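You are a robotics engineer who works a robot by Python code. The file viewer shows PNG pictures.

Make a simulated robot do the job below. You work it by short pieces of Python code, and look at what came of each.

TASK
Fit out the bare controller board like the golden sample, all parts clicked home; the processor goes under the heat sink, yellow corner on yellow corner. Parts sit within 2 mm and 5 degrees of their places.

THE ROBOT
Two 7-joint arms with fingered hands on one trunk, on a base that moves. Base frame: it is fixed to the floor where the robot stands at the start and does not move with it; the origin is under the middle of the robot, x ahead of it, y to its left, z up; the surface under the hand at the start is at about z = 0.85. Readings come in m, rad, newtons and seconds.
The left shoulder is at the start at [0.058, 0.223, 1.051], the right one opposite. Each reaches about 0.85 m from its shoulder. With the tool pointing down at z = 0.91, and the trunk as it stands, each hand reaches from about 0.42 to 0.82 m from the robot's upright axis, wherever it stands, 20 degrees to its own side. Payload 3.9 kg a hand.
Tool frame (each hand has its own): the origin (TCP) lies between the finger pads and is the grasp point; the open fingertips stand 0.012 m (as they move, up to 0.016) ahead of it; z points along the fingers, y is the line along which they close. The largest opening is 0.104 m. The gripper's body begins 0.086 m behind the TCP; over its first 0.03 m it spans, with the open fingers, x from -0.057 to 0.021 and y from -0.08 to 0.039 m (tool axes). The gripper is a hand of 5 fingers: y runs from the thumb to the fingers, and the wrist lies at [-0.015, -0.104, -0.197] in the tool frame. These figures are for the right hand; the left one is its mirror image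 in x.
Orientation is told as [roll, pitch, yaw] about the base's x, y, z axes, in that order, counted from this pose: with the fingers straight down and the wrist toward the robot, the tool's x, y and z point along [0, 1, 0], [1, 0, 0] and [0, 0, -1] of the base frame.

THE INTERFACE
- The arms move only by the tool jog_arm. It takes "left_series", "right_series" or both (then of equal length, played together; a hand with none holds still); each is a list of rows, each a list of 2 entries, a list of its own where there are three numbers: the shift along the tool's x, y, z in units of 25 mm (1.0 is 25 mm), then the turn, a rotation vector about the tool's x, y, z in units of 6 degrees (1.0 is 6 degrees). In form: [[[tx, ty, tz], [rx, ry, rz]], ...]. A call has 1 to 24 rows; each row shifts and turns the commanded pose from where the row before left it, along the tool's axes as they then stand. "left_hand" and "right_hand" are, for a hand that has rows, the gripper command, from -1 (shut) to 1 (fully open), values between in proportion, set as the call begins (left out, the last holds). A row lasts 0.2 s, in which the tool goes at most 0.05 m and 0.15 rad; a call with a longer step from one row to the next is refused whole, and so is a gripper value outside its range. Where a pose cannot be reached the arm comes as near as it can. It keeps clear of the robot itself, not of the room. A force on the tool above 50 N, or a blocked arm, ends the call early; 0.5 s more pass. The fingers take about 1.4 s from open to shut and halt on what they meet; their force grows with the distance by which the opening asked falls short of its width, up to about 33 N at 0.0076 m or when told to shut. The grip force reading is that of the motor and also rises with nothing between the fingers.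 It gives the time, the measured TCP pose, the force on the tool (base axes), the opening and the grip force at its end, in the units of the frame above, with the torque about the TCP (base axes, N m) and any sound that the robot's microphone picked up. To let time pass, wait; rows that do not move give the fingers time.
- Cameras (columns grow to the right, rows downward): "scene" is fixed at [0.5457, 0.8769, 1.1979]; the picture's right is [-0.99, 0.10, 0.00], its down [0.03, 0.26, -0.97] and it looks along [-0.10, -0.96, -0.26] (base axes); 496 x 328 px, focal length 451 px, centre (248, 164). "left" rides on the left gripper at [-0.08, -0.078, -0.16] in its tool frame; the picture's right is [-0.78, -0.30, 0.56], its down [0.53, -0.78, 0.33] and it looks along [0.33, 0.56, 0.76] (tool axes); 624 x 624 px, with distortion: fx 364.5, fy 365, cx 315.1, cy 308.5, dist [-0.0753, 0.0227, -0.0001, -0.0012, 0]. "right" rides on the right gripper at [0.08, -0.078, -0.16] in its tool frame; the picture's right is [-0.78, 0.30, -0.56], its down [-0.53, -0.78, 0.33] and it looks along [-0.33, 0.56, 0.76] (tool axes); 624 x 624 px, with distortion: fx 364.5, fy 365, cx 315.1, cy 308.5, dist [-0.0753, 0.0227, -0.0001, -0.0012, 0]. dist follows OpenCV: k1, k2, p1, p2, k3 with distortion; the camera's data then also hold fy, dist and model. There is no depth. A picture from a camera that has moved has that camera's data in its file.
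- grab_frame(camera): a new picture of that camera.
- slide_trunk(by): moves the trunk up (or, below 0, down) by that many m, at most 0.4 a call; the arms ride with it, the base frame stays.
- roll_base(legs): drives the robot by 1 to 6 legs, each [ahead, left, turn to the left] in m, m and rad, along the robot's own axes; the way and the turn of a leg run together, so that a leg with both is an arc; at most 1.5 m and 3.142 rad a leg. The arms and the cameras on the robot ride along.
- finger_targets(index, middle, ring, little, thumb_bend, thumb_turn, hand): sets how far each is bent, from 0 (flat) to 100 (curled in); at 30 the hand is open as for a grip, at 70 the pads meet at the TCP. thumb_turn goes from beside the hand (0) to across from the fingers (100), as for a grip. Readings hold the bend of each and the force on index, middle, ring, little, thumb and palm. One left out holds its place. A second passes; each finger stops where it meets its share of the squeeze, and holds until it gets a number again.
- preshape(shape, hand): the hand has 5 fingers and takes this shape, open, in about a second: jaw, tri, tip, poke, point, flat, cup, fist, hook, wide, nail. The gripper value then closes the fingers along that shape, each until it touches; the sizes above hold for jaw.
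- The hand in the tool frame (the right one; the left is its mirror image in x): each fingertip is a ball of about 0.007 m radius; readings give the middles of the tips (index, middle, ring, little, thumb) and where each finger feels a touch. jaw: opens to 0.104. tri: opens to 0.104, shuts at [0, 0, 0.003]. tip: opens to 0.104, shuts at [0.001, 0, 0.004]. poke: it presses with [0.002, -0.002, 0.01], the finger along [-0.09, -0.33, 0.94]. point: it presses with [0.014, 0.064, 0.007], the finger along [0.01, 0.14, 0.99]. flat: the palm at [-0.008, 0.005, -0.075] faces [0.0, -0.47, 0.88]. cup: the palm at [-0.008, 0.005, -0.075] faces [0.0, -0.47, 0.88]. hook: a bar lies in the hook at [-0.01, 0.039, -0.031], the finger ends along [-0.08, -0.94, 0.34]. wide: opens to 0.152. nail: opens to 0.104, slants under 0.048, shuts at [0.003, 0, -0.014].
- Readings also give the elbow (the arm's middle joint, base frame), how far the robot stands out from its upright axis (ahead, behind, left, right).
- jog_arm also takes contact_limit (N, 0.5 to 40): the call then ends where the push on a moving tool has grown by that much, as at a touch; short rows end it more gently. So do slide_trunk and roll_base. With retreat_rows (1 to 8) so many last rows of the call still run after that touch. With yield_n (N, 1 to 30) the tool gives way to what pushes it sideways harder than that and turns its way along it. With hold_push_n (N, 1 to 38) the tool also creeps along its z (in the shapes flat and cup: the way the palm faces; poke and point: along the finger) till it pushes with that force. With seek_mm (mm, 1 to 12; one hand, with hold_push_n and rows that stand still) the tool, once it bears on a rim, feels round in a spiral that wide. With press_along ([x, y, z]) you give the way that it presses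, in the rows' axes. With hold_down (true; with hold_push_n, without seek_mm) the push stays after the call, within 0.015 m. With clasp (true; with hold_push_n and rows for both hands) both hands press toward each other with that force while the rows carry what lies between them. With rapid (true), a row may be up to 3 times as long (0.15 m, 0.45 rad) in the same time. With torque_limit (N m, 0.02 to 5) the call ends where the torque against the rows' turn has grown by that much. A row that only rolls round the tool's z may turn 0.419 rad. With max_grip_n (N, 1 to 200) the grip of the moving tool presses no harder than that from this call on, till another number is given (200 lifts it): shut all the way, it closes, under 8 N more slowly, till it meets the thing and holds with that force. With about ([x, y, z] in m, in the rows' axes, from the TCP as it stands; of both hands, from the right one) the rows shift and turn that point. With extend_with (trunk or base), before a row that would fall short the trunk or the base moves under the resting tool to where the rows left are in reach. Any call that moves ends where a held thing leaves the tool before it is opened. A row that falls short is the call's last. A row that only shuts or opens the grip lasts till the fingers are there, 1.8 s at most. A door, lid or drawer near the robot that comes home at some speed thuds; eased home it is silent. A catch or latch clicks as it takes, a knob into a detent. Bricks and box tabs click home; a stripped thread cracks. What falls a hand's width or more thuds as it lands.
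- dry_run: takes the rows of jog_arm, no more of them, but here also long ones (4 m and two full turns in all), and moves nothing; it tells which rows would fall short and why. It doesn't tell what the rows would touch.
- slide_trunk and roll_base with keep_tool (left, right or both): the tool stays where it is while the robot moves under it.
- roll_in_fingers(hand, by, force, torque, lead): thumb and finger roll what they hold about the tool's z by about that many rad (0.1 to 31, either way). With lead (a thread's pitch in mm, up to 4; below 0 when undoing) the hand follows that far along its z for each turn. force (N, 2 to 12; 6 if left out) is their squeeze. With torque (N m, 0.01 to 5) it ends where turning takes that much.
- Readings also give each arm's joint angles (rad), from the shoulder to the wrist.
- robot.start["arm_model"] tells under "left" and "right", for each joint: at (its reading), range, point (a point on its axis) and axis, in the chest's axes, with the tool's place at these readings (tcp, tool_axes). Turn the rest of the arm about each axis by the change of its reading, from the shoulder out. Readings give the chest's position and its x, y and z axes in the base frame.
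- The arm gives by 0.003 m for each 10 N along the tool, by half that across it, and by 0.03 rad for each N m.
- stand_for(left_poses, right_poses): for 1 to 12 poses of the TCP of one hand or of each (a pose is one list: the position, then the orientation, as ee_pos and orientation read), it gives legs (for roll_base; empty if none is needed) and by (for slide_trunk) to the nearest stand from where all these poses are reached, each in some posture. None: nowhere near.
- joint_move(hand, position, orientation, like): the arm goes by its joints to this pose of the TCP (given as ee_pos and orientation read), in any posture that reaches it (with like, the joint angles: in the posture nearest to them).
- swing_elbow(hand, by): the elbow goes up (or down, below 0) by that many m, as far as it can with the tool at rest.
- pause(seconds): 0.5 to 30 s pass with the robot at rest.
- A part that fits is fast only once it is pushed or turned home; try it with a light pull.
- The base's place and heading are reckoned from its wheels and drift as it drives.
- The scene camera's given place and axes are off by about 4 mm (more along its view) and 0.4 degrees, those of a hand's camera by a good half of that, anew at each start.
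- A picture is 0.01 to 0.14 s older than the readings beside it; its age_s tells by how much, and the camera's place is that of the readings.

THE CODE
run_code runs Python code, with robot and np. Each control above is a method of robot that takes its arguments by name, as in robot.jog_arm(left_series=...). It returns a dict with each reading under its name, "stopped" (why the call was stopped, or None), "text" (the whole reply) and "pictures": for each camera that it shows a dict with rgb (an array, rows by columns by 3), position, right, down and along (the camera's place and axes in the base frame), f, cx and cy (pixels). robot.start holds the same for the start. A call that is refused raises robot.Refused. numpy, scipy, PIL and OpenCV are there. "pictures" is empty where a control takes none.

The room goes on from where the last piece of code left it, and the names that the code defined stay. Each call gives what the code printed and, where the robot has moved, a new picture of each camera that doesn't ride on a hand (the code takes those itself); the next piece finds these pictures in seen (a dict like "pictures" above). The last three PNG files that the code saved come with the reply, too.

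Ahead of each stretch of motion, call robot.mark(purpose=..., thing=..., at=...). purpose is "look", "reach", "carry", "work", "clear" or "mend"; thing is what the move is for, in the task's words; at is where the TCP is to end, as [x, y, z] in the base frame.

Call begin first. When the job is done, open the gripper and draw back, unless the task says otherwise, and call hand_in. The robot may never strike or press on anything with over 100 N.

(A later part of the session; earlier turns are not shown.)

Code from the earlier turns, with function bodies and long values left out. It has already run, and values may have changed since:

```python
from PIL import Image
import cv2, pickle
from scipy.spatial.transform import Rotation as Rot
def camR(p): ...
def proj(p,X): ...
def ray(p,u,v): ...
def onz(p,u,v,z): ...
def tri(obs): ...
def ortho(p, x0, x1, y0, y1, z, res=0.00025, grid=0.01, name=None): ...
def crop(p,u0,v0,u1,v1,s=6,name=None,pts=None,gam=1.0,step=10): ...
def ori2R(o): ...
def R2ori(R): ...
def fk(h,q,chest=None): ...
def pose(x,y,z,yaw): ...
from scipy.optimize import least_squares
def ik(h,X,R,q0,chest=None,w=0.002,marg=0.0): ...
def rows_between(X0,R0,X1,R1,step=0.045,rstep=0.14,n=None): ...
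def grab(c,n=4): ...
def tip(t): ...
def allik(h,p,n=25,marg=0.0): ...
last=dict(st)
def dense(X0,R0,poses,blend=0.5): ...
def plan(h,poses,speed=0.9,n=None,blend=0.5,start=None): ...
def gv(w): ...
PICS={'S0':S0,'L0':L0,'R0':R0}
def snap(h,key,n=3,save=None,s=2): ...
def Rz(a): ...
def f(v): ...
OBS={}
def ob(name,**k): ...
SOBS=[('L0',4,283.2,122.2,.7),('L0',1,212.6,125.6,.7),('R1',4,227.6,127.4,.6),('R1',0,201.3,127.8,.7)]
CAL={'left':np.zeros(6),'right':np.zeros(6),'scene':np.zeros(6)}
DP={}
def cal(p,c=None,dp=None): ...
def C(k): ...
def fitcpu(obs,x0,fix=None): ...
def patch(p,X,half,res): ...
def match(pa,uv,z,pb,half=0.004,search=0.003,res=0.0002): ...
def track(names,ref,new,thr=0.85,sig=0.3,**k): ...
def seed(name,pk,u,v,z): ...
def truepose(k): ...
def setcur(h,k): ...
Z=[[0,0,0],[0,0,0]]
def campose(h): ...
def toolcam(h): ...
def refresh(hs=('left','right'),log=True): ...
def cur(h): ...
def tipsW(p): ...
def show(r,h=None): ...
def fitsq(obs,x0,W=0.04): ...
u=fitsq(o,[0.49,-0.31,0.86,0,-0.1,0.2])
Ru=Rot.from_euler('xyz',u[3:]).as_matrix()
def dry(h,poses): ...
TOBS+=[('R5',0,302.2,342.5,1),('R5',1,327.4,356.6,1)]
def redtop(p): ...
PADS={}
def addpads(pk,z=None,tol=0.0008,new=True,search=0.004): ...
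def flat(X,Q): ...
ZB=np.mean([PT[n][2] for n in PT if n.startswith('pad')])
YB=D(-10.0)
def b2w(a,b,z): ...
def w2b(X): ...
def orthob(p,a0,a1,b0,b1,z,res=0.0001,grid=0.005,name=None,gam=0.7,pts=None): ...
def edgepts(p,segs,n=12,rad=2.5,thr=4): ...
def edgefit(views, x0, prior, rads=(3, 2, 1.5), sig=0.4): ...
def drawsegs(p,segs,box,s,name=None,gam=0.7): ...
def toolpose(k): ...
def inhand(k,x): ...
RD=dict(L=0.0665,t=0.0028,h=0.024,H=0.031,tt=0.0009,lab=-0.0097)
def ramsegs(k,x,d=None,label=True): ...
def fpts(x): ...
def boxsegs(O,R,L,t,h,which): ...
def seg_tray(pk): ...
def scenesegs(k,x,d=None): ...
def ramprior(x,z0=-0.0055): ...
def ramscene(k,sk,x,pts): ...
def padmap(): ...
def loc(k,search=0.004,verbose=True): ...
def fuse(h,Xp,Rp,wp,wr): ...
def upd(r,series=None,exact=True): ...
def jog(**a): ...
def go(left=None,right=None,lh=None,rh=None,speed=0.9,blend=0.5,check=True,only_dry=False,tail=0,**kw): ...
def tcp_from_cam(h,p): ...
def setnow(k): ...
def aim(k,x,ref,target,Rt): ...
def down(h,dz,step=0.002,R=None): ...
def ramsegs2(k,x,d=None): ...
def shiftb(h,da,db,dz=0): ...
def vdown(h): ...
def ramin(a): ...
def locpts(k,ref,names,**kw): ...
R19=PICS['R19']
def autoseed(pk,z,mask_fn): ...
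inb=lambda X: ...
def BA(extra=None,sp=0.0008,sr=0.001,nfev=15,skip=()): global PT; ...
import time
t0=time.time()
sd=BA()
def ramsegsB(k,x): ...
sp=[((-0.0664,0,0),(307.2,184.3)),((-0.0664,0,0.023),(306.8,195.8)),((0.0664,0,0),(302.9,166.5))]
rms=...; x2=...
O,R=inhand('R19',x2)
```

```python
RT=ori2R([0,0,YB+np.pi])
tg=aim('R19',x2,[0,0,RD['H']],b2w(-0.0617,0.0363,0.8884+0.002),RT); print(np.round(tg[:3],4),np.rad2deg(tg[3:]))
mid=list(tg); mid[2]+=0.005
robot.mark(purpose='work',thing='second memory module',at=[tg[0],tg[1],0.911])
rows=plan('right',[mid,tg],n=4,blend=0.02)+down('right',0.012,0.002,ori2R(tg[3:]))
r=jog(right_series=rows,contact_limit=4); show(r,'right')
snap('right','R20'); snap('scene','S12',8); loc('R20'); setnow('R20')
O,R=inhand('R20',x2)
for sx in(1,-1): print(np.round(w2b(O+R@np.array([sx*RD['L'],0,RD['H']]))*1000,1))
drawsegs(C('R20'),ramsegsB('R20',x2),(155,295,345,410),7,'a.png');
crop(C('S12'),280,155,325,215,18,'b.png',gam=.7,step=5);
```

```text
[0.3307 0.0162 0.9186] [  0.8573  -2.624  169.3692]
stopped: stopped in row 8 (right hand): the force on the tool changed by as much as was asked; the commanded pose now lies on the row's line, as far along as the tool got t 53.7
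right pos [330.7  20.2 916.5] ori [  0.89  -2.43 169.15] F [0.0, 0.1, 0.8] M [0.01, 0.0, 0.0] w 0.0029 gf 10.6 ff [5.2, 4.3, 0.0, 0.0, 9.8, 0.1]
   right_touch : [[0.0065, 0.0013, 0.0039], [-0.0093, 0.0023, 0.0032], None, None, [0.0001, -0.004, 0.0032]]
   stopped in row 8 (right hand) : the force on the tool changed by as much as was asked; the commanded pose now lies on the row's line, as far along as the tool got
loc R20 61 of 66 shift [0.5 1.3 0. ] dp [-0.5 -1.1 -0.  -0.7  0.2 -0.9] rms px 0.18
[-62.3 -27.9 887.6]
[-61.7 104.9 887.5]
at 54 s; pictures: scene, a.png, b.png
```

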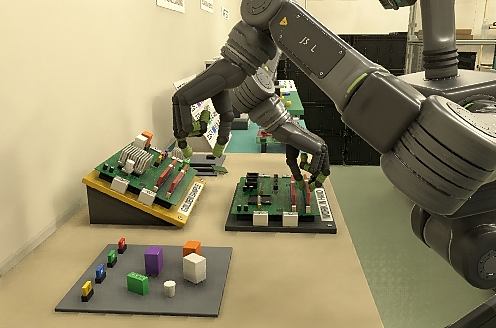

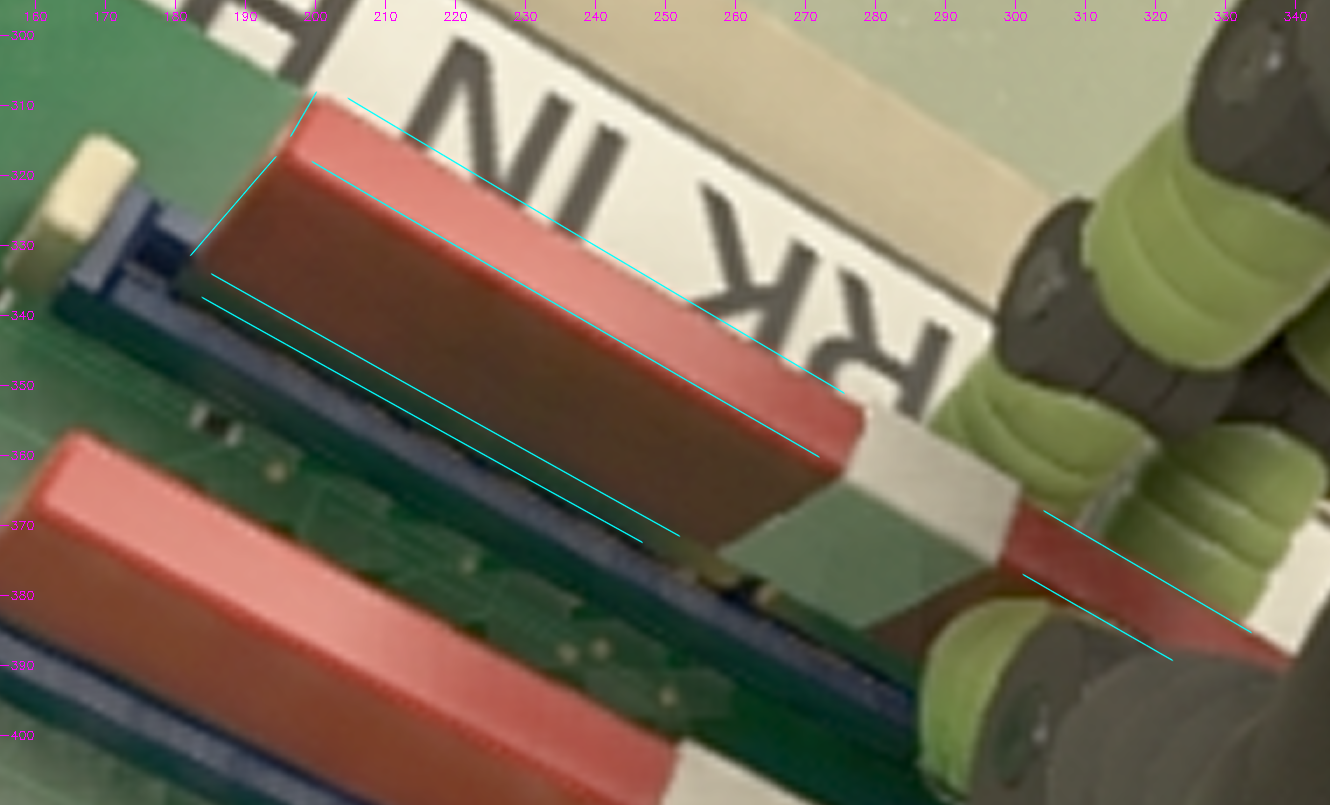

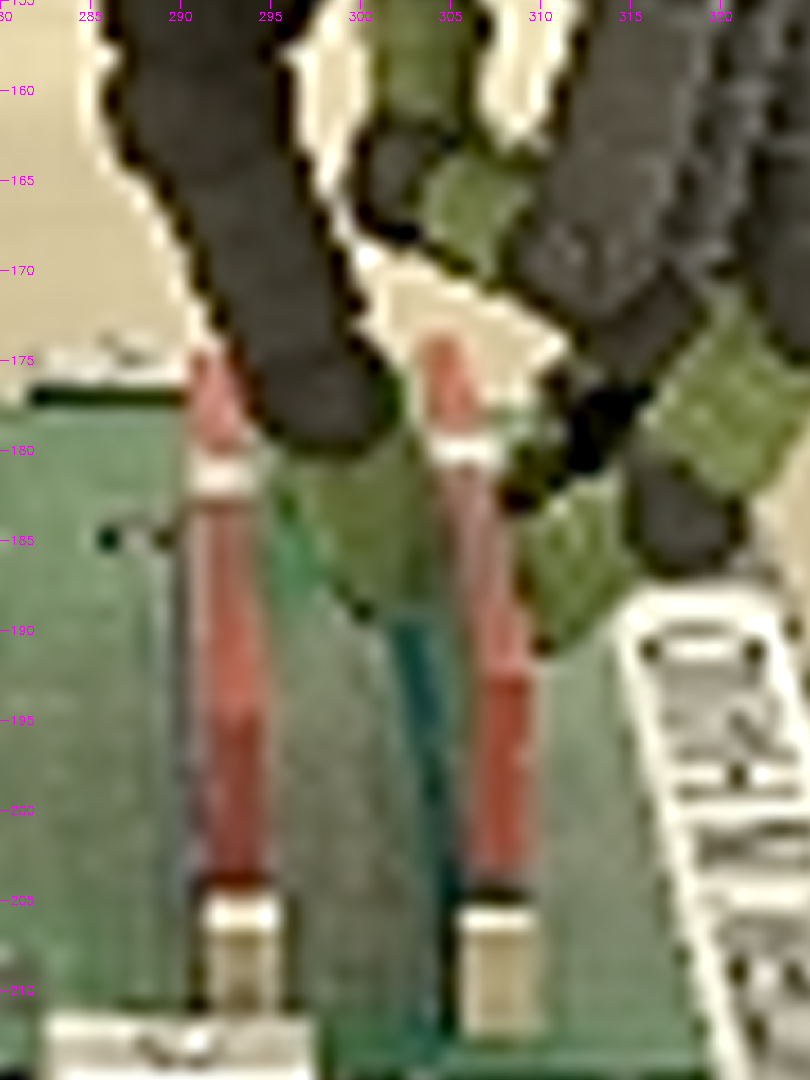

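```python
r=jog(right_series=[shiftb('right',0.0001,-0.0008)]*3+[Z]*3,hold_push_n=3,press_along=vdown('right')); show(r,'right')
snap('right','R21'); snap('scene','S13',8); loc('R21'); setnow('R21')
O,R=inhand('R21',x2)
for sx in(1,-1): print(np.round(w2b(O+R@np.array([sx*RD['L'],0,RD['H']]))*1000,1))
drawsegs(C('R21'),ramsegsB('R21',x2),(155,295,345,410),7,'a.png');
crop(C('S13'),280,155,325,215,18,'b.png',gam=.7,step=5);
```

```text
stopped: None t 55.3
right pos [329.8  17.9 913.2] ori [  0.93  -2.43 169.1 ] F [0.0, -0.3, 0.1] M [0.0, 0.03, 0.0] w 0.0027 gf 10.4 ff [4.9, 3.9, 0.0, 0.1, 9.0, 0.0]
   right_mean force : [0.34, 0.12, -0.36]
   right_touch : [[0.0083, 0.0024, 0.0041], [-0.0092, 0.0023, 0.0031], None, None, [0.0005, -0.0038, 0.0036]]
loc R21 62 of 68 shift [0.3 1.4 0. ] dp [-0.4 -1.5  0.5 -0.2 -0.2  0. ] rms px 0.24
[-62.4 -30.3 885.2]
[-61.7 102.5 885. ]
at 55 s; pictures: scene, a.png, b.png
```

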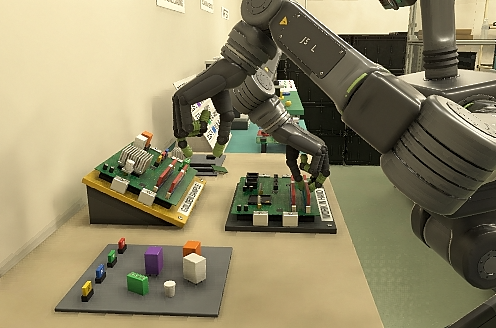

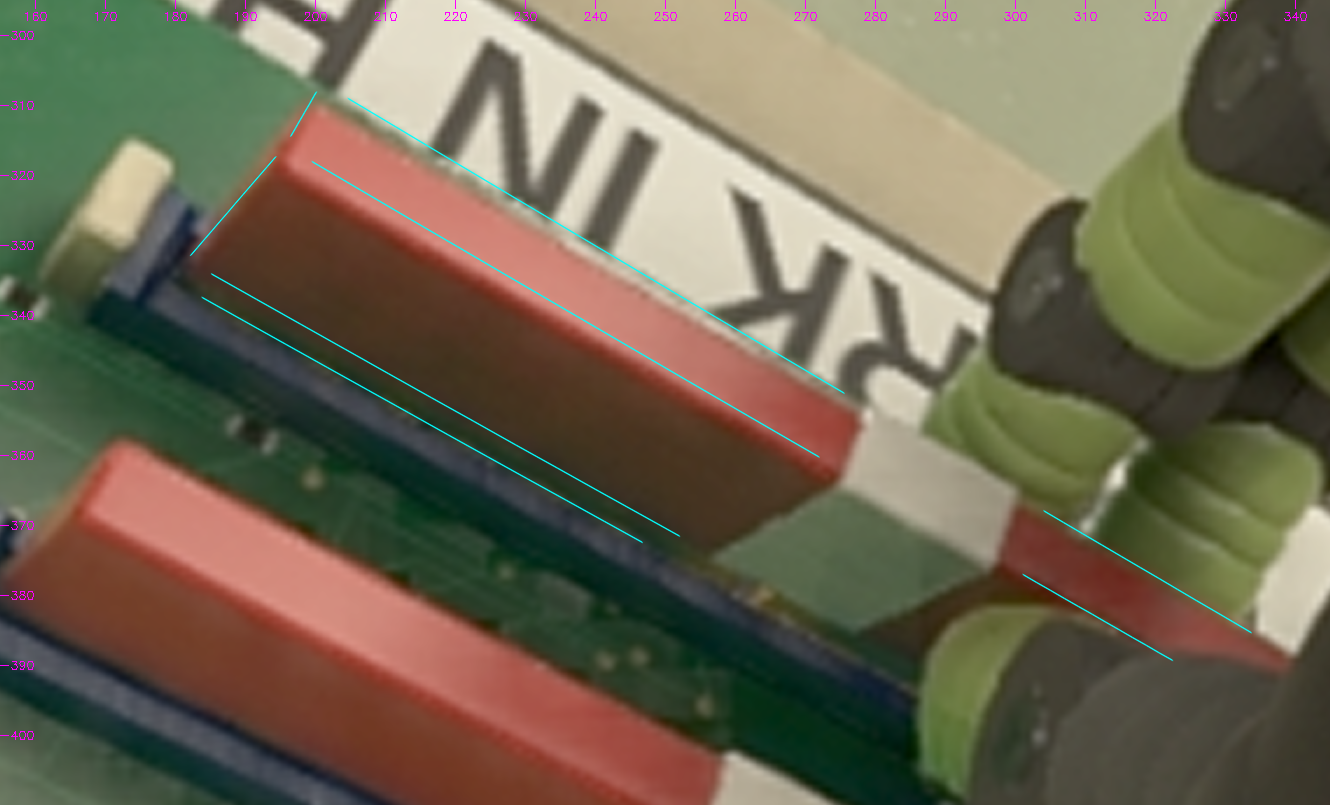

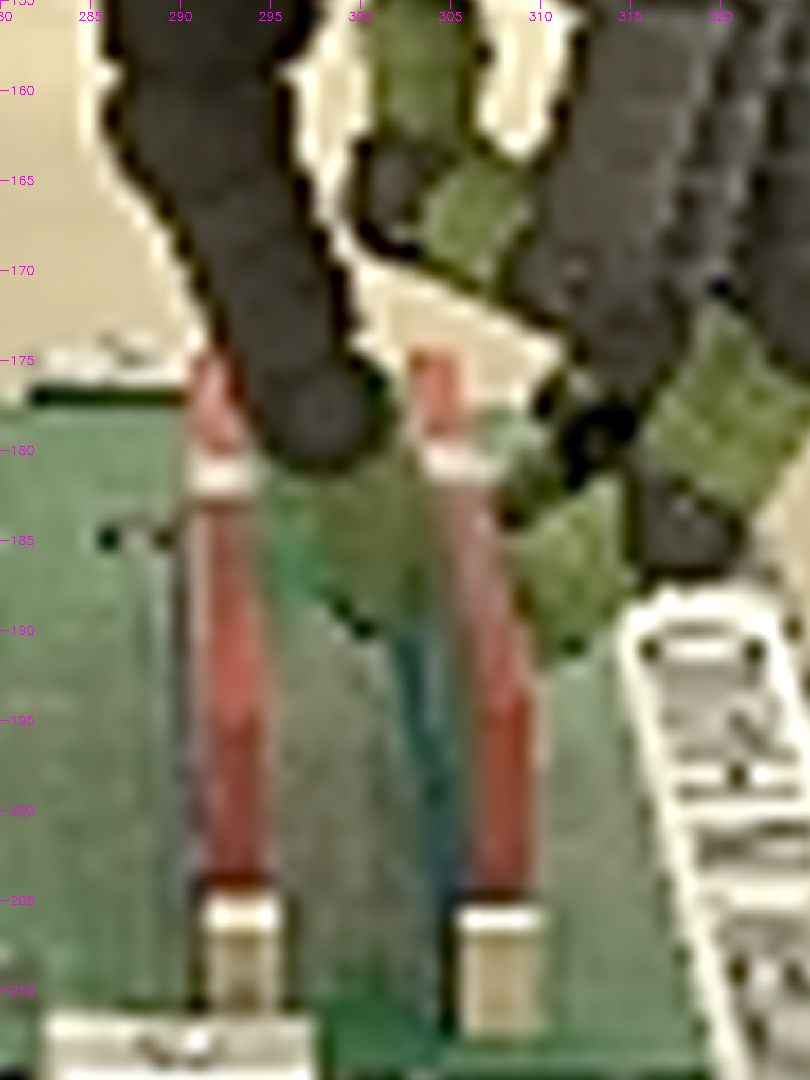

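```python
def mf(r,h): return np.array(r.get(h+'_mean force',r[h+'_contact_force']))
r=jog(right_series=[Z]*6,hold_push_n=12,press_along=vdown('right')); show(r,'right')
if 'heard' in r:
    F=mf(r,'right')[2]
    r=jog(right_series=down('right',-(F+3.2)/1800,0.002)+[Z,Z]); show(r,'right')
snap('right','R22'); snap('scene','S14',8); loc('R22'); setnow('R22')
crop(C('R22'),135,295,345,430,6,'a.png',gam=.7);
crop(C('S14'),280,155,325,215,18,'b.png',gam=.7,step=5);
```

```text
stopped: None t 56.6
right pos [329.3  18.4 908.5] ori [  0.81  -2.44 169.07] F [0.6, -0.8, 10.6] M [0.0, -0.03, 0.01] w 0.0027 gf 10.1 ff [5.6, 5.1, 0.0, 0.0, 11.2, 0.0]
   right_mean force : [0.32, -0.44, 7.84]
   right_touch : [[0.0083, 0.0027, 0.0035], [-0.0095, 0.0025, 0.0026], None, None, [-0.0004, -0.0037, 0.003]]
   heard : snap
stopped: None t 57.9
right pos [329.7  18.5 910.1] ori [  0.93  -2.42 169.15] F [-0.2, -0.1, -1.9] M [0.03, 0.01, -0.01] w 0.004 gf 10.3 ff [5.3, 3.6, 0.0, 0.0, 8.6, 0.1]
   right_mean force : [-0.64, 0.36, -0.85]
   right_touch : [[0.0081, 0.0021, 0.0039], [-0.0075, 0.0021, 0.0017], None, None, [-0.0008, -0.0036, 0.0027]]
loc R22 59 of 65 shift [-0.4  1.2  0. ] dp [ 0.2 -0.7 -1.2 -0.4 -0.3 -1.3] rms px 0.17
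at 58 s; pictures: scene, a.png, b.png
```

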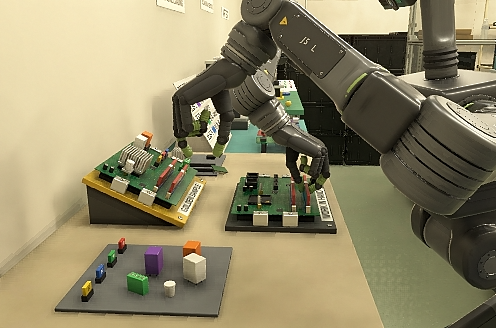

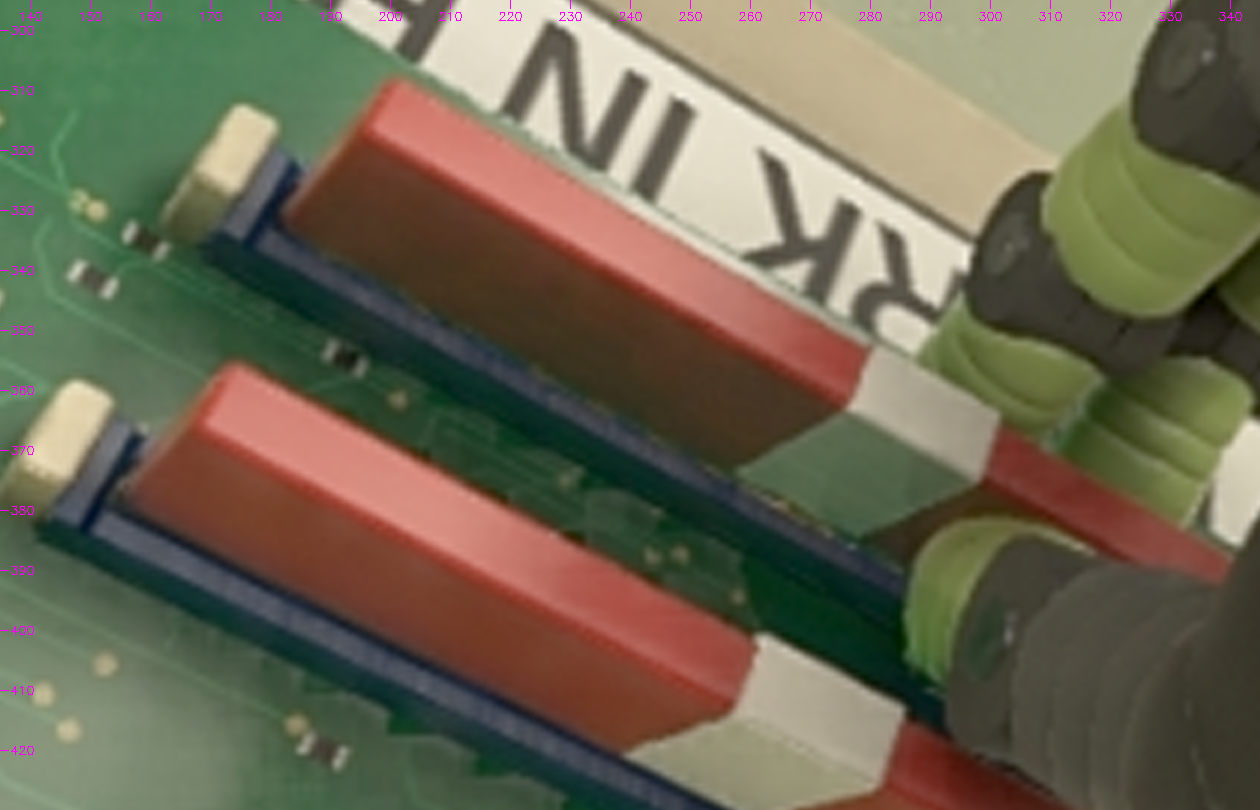

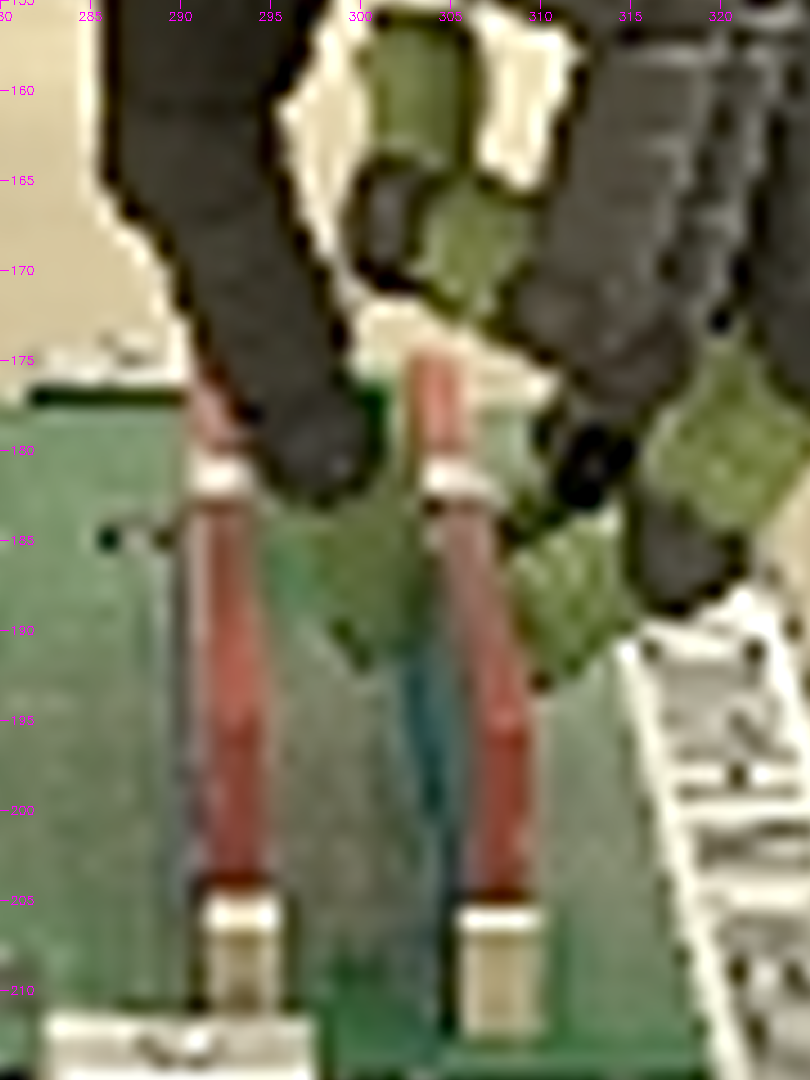

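```python
crop(PICS['R17'],320,455,400,570,10,'a.png',step=5,gam=.7)
def Rax(z,y):
    z=np.array(z,float);z/=np.linalg.norm(z);y=np.array(y,float);y-=z*(y@z);y/=np.linalg.norm(y);return np.stack([np.cross(y,z),y,z],1)
def P6(X,R): return list(X)+list(R2ori(R))
H=np.array([0.43,-0.23,1.0])
Rg=Rax(-Ru[:,2],-Ru[:,1])
pre=[pose(0.33,0.018,0.97,-190),pose(0.42,-0.17,0.97,-130),P6(u[:3]+[0,0,0.05],Rg),P6(u[:3],Rg),P6(u[:3]+[0,0,0.05],Rg)]
for nm,y in [('thumb up',[0,0,-1]),('thumb back',[1,0,0]),('thumb upback',[1,0,-1])]:
    print('R',nm,dry('right',pre+[P6(H,Rax([0,1,0],y))]))
    Rl=Rax([0,-1,0],y)
    print('L',nm,dry('left',[P6(H+[0,0.2,0.03],Rl),P6(H,Rl),P6(H+[0,0.1,0],Rl),pose(0.425,0.012,0.95,-10),pose(0.425,0.012,0.895,-10)]))
    print('L',nm,dry('left',[P6(H+[0,0.2,0.03],Rl),P6(H,Rl),P6(H+[0,0.1,0],Rl),pose(0.425,0.012,0.95,-100),pose(0.425,0.012,0.895,-100)]))
```

```text
code59:10: UserWarning: Gimbal lock detected. Setting third angle to zero since it is not possible to uniquely determine all angles.
  print('R',nm,dry('right',pre+[P6(H,Rax([0,1,0],y))]))
R thumb up every row is in reach
code59:12: UserWarning: Gimbal lock detected. Setting third angle to zero since it is not possible to uniquely determine all angles.
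  print('L',nm,dry('left',[P6(H+[0,0.2,0.03],Rl),P6(H,Rl),P6(H+[0,0.1,0],Rl),pose(0.425,0.012,0.95,-10),pose(0.425,0.012,0.895,-10)]))
L thumb up left hand would fall short: row 1, 2, 3, 4, 5 (row 1: the arm would meet the other arm; short by 0.089 m and 0.733 rad; the last pose is in reach with the trunk moved by 0.2 m; with extend_with the robot looks for a place from which the rows are in reach)
code59:13: UserWarning: Gimbal lock detected. Setting third angle to zero since it is not possible to uniquely determine all angles.
  print('L',nm,dry('left',[P6(H+[0,0.2,0.03],Rl),P6(H,Rl),P6(H+[0,0.1,0],Rl),pose(0.425,0.012,0.95,-100),pose(0.425,0.012,0.895,-100)]))
L thumb up left hand would fall short: row 1, 2, 3, 4, 5 (row 1: the arm would meet the other arm; short by 0.089 m and 0.733 rad; another posture of the arm reaches the last pose; with extend_with the robot looks for a place from which the rows are in reach)
R thumb back right hand would fall short: row 6 (row 6: joint 3, 7 at its end (1 is at the shoulder); short by 0.003 m and 0.052 rad; another posture of the arm reaches the last pose; with extend_with the robot looks for a place from which the rows are in reach)
L thumb back left hand would fall short: row 1, 2, 3, 4, 5 (row 1: the arm would meet the other arm; short by 0.066 m and 0.384 rad; the last pose is in reach with the trunk moved by 0.2 m; with extend_with the robot looks for a place from which the rows are in reach)
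L thumb back left hand would fall short: row 1, 2, 3, 4, 5 (row 1: the arm would meet the other arm; short by 0.066 m and 0.384 rad; another posture of the arm reaches the last pose; with extend_with the robot looks for a place from which the rows are in reach)
R thumb upback every row is in reach
L thumb upback left hand would fall short: row 1, 2, 3, 4, 5 (row 1: the arm would meet the other arm; short by 0.087 m and 0.576 rad; the last pose is in reach with the trunk moved by 0.2 m; with extend_with the robot looks for a place from which the rows are in reach)
L thumb upback left hand would fall short: row 1, 2, 3, 4, 5 (row 1: the arm would meet the other arm; short by 0.087 m and 0.576 rad; another posture of the arm reaches the last pose; with extend_with the robot looks for a place from which the rows are in reach)
at 58 s; pictures: scene, a.png
```

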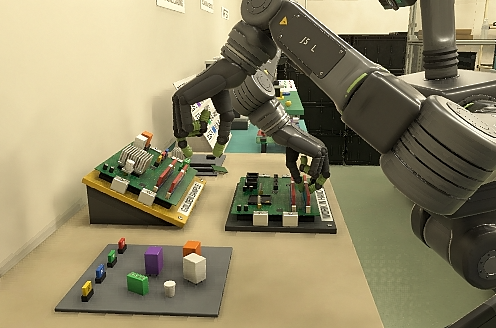

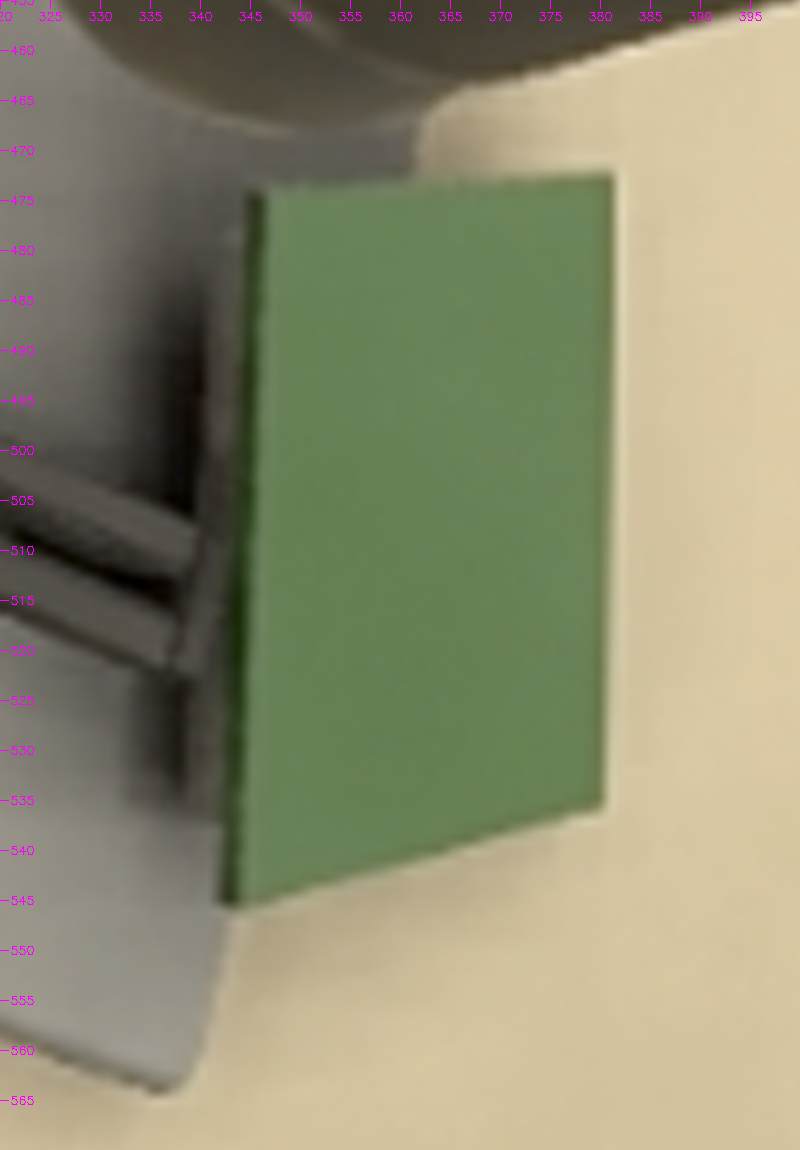

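```python
import warnings; warnings.filterwarnings('ignore')
o=[((1,1),(130.7,387.2),'R4',.4),((1,-1),(189.3,367.3),'R4',.4),((-1,-1),(205.3,420),'R4',.4),((-1,1),(149,444.3),'R4',.4),((1,-1),(346.5,473.6),'R17',.4),((-1,-1),(381.6,472.1),'R17',.4),((-1,1),(380.5,535.8),'R17',.4),((1,1),(344,546.2),'R17',.4)]
u=fitsq(o,u); Ru=Rot.from_euler('xyz',u[3:]).as_matrix(); Rg=Rax(-Ru[:,2],-Ru[:,1]); print(np.rad2deg(R2ori(Rg)))
for nm,q in dict(thumb=(0,.0275),idx=(.0087,-.0265),mid=(-.0087,-.0265)).items(): print(nm,np.round((u[:3]+Ru@np.array([q[0]+0.003,q[1],-0.0007]))*1000,1))
print('tray z',PT['rt_tray'],PT['rt_tray2'],PT['rt_tab1'],'tray near-left corner',onz(C('R4'),111.8,402,0.8548),onz(C('R4'),230,401,0.8548))
for nm,y in [('thumb up',[0,0,-1]),('thumb back',[1,0,0]),('thumb upback',[1,0,-1]),('thumb downback',[1,0,1])]:
    q=np.array(last['left_joint angles']); Rl=Rax([0,-1,0],y)
    for Xw in (H+[0,0.2,0.03],H): q,e,er=ik('left',Xw,Rl,q)
    print(nm,q,round(e,4),round(er,3),fk('left',q)[2][3])
robot.mark(purpose='clear',thing='second memory module',at=[0.33,0.018,0.96])
X,R=cur('right')
r=jog(right_series=[Z]+down('right',-0.016,0.008),right_hand=gv(0.012)); show(r,'right')
Xg=u[:3]+Ru@np.array([0.003,0,-0.0007+0.0035])
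robot.mark(purpose='mend',thing='processor',at=list(Xg))
r=go(right=[pose(X[0],X[1],0.965,-188),pose(0.42,-0.17,0.975,-130),P6(Xg+Ru[:,2]*0.06,Rg),P6(Xg+Ru[:,2]*0.022,Rg)],rh=gv(0.056),speed=0.85,blend=0.4)
print(r['right_fingertips'])
p=snap('right','R23',save='a.png')
```

```text
[ 493.2 -309.6  862.1] [ -4.9827 -13.9901  11.6225] [-1.2  0.2  0.1 -0.8 -0.5 -0.  -1.9  0.3  0.3  0.3 -0.1 -0.7  0.9 -1.   0.3 -1.6]
[ 14.0411  -4.8345 -79.5849]
thumb [ 491.3 -282.1  859.9]
idx [ 509.3 -333.3  866.5]
mid [ 492.8 -336.7  862.3]
tray z [ 0.6689 -0.3048  0.8539] [ 0.631  -0.5212  0.8537] [ 0.6178 -0.4021  0.8587] tray near-left corner [ 0.5024 -0.2756  0.8548] [ 0.4876 -0.356   0.8548]
thumb up [ 1.9863  0.1952 -1.6821  1.7179  1.9155 -0.5547  3.002 ] 0.0001 0.001 [0.3738 0.2666 1.1284]
thumb back [ 0.6077 -0.2015 -0.7882  1.9963  0.172  -0.8603  1.635 ] 0.0 0.0 [0.2064 0.1431 0.7689]
thumb upback [ 1.1453  0.0006 -0.9805  1.96    0.61   -1.2335  2.6647] 0.0 0.0 [0.3359 0.2061 0.8769]
thumb downback [ 0.6539 -0.0558 -0.8528  1.8027  0.788  -0.1388  0.5267] 0.0 0.0 [0.2222 0.1892 0.7684]
stopped: None t 59.9
right pos [330.4  16.6 926.3] ori [  0.95  -2.42 169.11] F [-0.3, -0.2, -0.5] M [0.0, -0.01, 0.0] w 0.0113 gf 0.1 ff [0.1, 0.1, 0.0, 0.0, 0.1, 0.1]
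stopped: None t 64.4
right pos [ 490.4 -305.8  888.2] ori [ 14.01  -4.56 -79.46] F [-0.4, -0.2, 0.4] M [-0.01, 0.0, 0.0] w 0.0544 gf 0.1 ff [0.1, 0.0, 0.0, 0.0, 0.0, 0.1]
[[0.0088, 0.0361, 0.0041], [-0.0094, 0.0348, 0.0034], [-0.0251, -0.0069, -0.0556], [-0.0355, -0.0084, -0.063], [-0.0004, -0.036, 0.0023]]
at 64 s; pictures: scene, a.png
```

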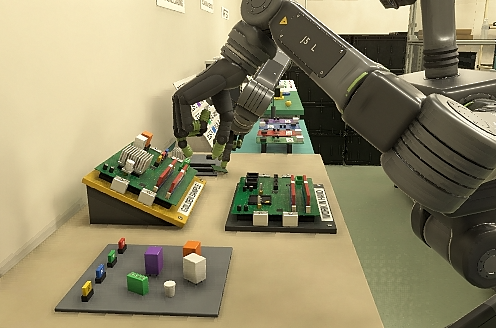

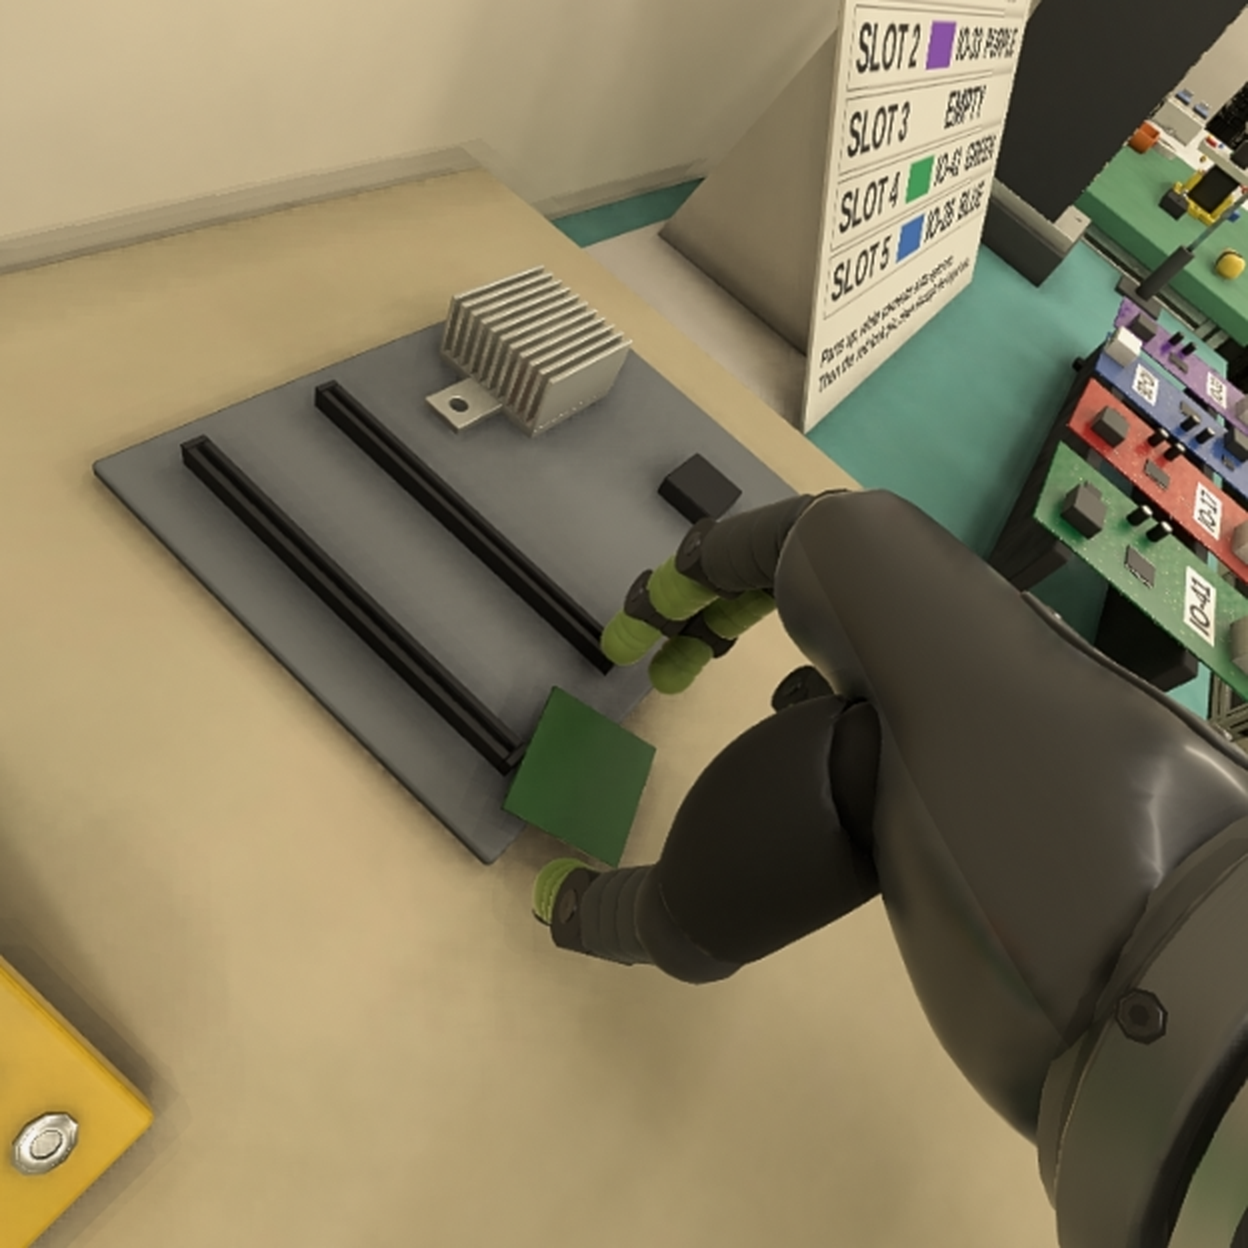

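```python
locpts('R23','R5',['rt_hole','rt_tab1','rt_tab2','rt_fin1','rt_fin2','rt_fin3','rt_tray'],half=0.003,search=0.004,thr=0.6)
a=crop(PICS['R23'],230,330,340,445,9,step=5,gam=.7); Image.fromarray(a).save('a.png')
crop(PICS['R23'],205,125,325,225,9,'b.png',step=5,gam=.8,pts=[PT[n] for n in ['rt_hole','rt_tab1','rt_tab2','rt_fin1','rt_fin2','rt_fin3']]);
print({n:OBS[n].get('R23') for n in ['rt_hole','rt_tab1','rt_tab2','rt_fin1','rt_fin2','rt_fin3','rt_tray']})
```

```text
loc R23 6 dp [ 0.1  1.2 -0.5  1.4 -0.2 -0.5] rms px 0.75
{'rt_hole': (np.float64(228.9872204408511), np.float64(202.1093247723459), 0.3), 'rt_tab1': (np.float64(211.9019354897992), np.float64(198.57295788745), 0.3), 'rt_tab2': (np.float64(229.0250792888676), np.float64(214.28182731687667), 0.3), 'rt_fin1': None, 'rt_fin2': (np.float64(277.03758106564607), np.float64(191.20789575470172), 0.3), 'rt_fin3': (np.float64(270.84522069972945), np.float64(131.57774348350776), 0.3), 'rt_tray': (np.float64(47.30126830693155), np.float64(233.8248506577916), 0.3)}
at 64 s; pictures: a.png, b.png
```

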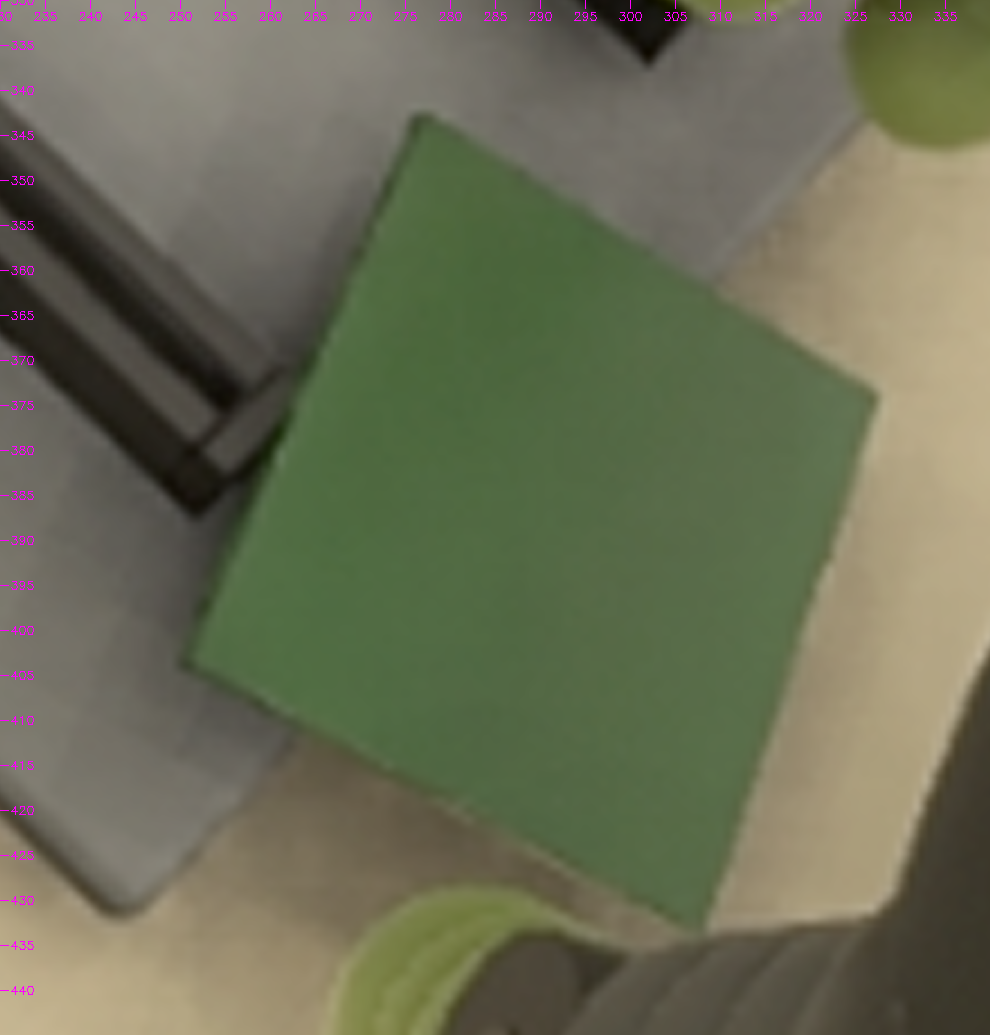

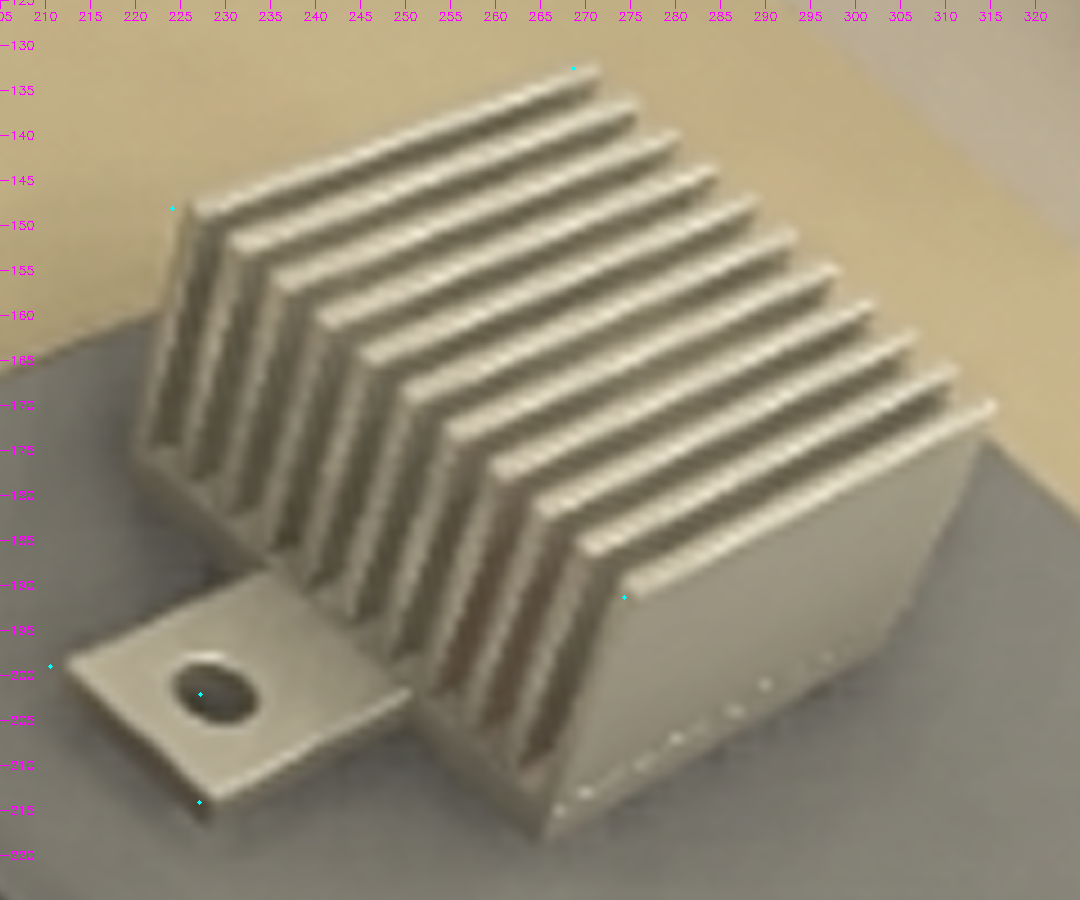

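```python
ob('rt_fin1',R23=(226,147.6)); ob('rt_fin2',R23=(275.8,191.5)); ob('rt_fin4',R23=(315.9,170.2),R5=(361.6,183.9))
for n,a,b,c_ in [('cu_pp',(130.9,387.2),(344,546.2),(251.0,403.3)),('cu_pm',(189.3,367.3),(346.5,473.6),(277.2,342.2)),('cu_mm',(205.3,420),(381.6,472.1),(327.8,374.0)),('cu_mp',(149,444.3),(380.5,535.8),(308.0,434.2))]: ob(n,R4=a,R17=b,R23=c_)
TOBS+=[('R23',1,335.0,335.5,1)]
sd=BA()
Q=np.array([PT[n] for n in['cu_pp','cu_pm','cu_mm','cu_mp']]); print(np.round(Q*1000,1),np.round(np.linalg.norm(Q-np.roll(Q,1,0),axis=1)*1000,2),sd['cu_pp'])
o=[(s,OBS[n][k][:2],k,.4) for n,s in zip(['cu_pp','cu_pm','cu_mm','cu_mp'],[(1,1),(1,-1),(-1,-1),(-1,1)]) for k in['R4','R17','R23']]
u=fitsq(o,u); Ru=Rot.from_euler('xyz',u[3:]).as_matrix(); Rg=Rax(-Ru[:,2],-Ru[:,1])
setnow('R23'); X,R=cur('right'); print(X,R.T@(u[:3]-X),np.rad2deg(Rot.from_matrix(R.T@Rg).as_rotvec()),DP['R23'],PT['rt_tray'])
PM=padmap()
```

```text
left [-1.   1.2 -4.2  0.8 -0.9  0.7] +- [0.6 0.6 0.8 2.  2.3 1.6]
right [-0.5 -2.   0.3  1.5 -0.2  2.6] +- [0.3 0.3 0.4 1.2 1.3 1. ]
scene [ 3.6  0.1  1.1  4.3 -5.1 -2.4] +- [1.6 1.5 2.  1.6 1.6 2.2]
rms 0.5032740243104272 ZB 0.8811684707768475 0.000522609720399822 156
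  big rt_tray {'R23': array([-0.6, -1.4])}
  big rt_r2a {'R5': array([-0.2,  1.7])}
[[ 508.4 -286.   865.3]
 [ 515.6 -325.4  868.3]
 [ 477.6 -333.   858.9]
 [ 470.4 -293.8  855.3]] [40.08 40.13 39.88 40.  ] [0.0004 0.0004 0.0008]
[ 493.  -309.5  862. ] [ -4.9461 -14.0958  11.5353] [-0.7  0.5  0.  -1.  -0.4 -0.4  0.7 -0.4  0.3  0.9 -0.   0.1 -0.2  0.  -0.5  0.   0.1  0.  -1.1  0.1  0.4 -0.5  0.5 -0.5]
[ 0.4908 -0.3051  0.8881] [-0.0051  0.0027  0.0259] [-0.3523  0.1024  0.1456] [ 0.      0.0006 -0.0003  0.0026 -0.0003 -0.001 ] [ 0.6688 -0.305   0.8538]
at 64 s; pictures: none, as the robot has not moved
```

```python
Xg=u[:3]+Ru@np.array([0.0015,0,0.0022])
r=go(right=[P6(Xg+Ru[:,2]*0.010,Rg),P6(Xg,Rg)],rh=gv(0.052),speed=0.15,contact_limit=4)
print(r['right_fingertips'])
p=snap('right','R24')
def sq(O,R,W=0.02,trim=0.002): return [(O+R@np.array(a),O+R@np.array(b)) for a,b in [((W,W-trim,0),(W,-W+trim,0)),((W-trim,-W,0),(-W+trim,-W,0)),((-W,-W+trim,0),(-W,W-trim,0)),((-W+trim,W,0),(W-trim,W,0))]]
locpts('R24','R23',['rt_hole','rt_tab1','rt_tab2','rt_fin1','rt_fin2','rt_fin3','rt_fin4','rt_tray'],half=0.003,search=0.004); setnow('R24')
X,R=cur('right'); print(X,R.T@(u[:3]-X),np.rad2deg(Rot.from_matrix(R.T@Rg).as_rotvec()))
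drawsegs(C('R24'),sq(u[:3],Ru),(235,300,375,450),8,'a.png');
```

```text
stopped: stopped in row 5 (right hand): the force on the tool changed by as much as was asked; the commanded pose now lies on the row's line, as far along as the tool got t 66.2
right pos [ 493.  -308.4  868.9] ori [ 14.3   -5.21 -79.5 ] F [0.0, -0.6, 1.3] M [-0.05, 0.0, -0.01] w 0.052 gf 0.0 ff [0.0, 1.2, 0.0, 0.0, 0.1, 0.1]
   right_touch : [None, [-0.0131, 0.0326, 0.0121], None, None, None]
   stopped in row 5 (right hand) : the force on the tool changed by as much as was asked; the commanded pose now lies on the row's line, as far along as the tool got
[[0.008, 0.0331, 0.0041], [-0.0087, 0.0328, 0.0039], [-0.0251, -0.0069, -0.0556], [-0.0355, -0.0079, -0.0614], [0.0, -0.034, 0.0027]]
loc R24 8 dp [ 0.5  0.4 -0.6  1.7 -0.2 -0.2] rms px 0.49
[ 0.4931 -0.3083  0.8681] [-0.0018  0.0007  0.0059] [ 0.3232 -0.1658  0.267 ]
at 66 s; pictures: scene, a.png
```

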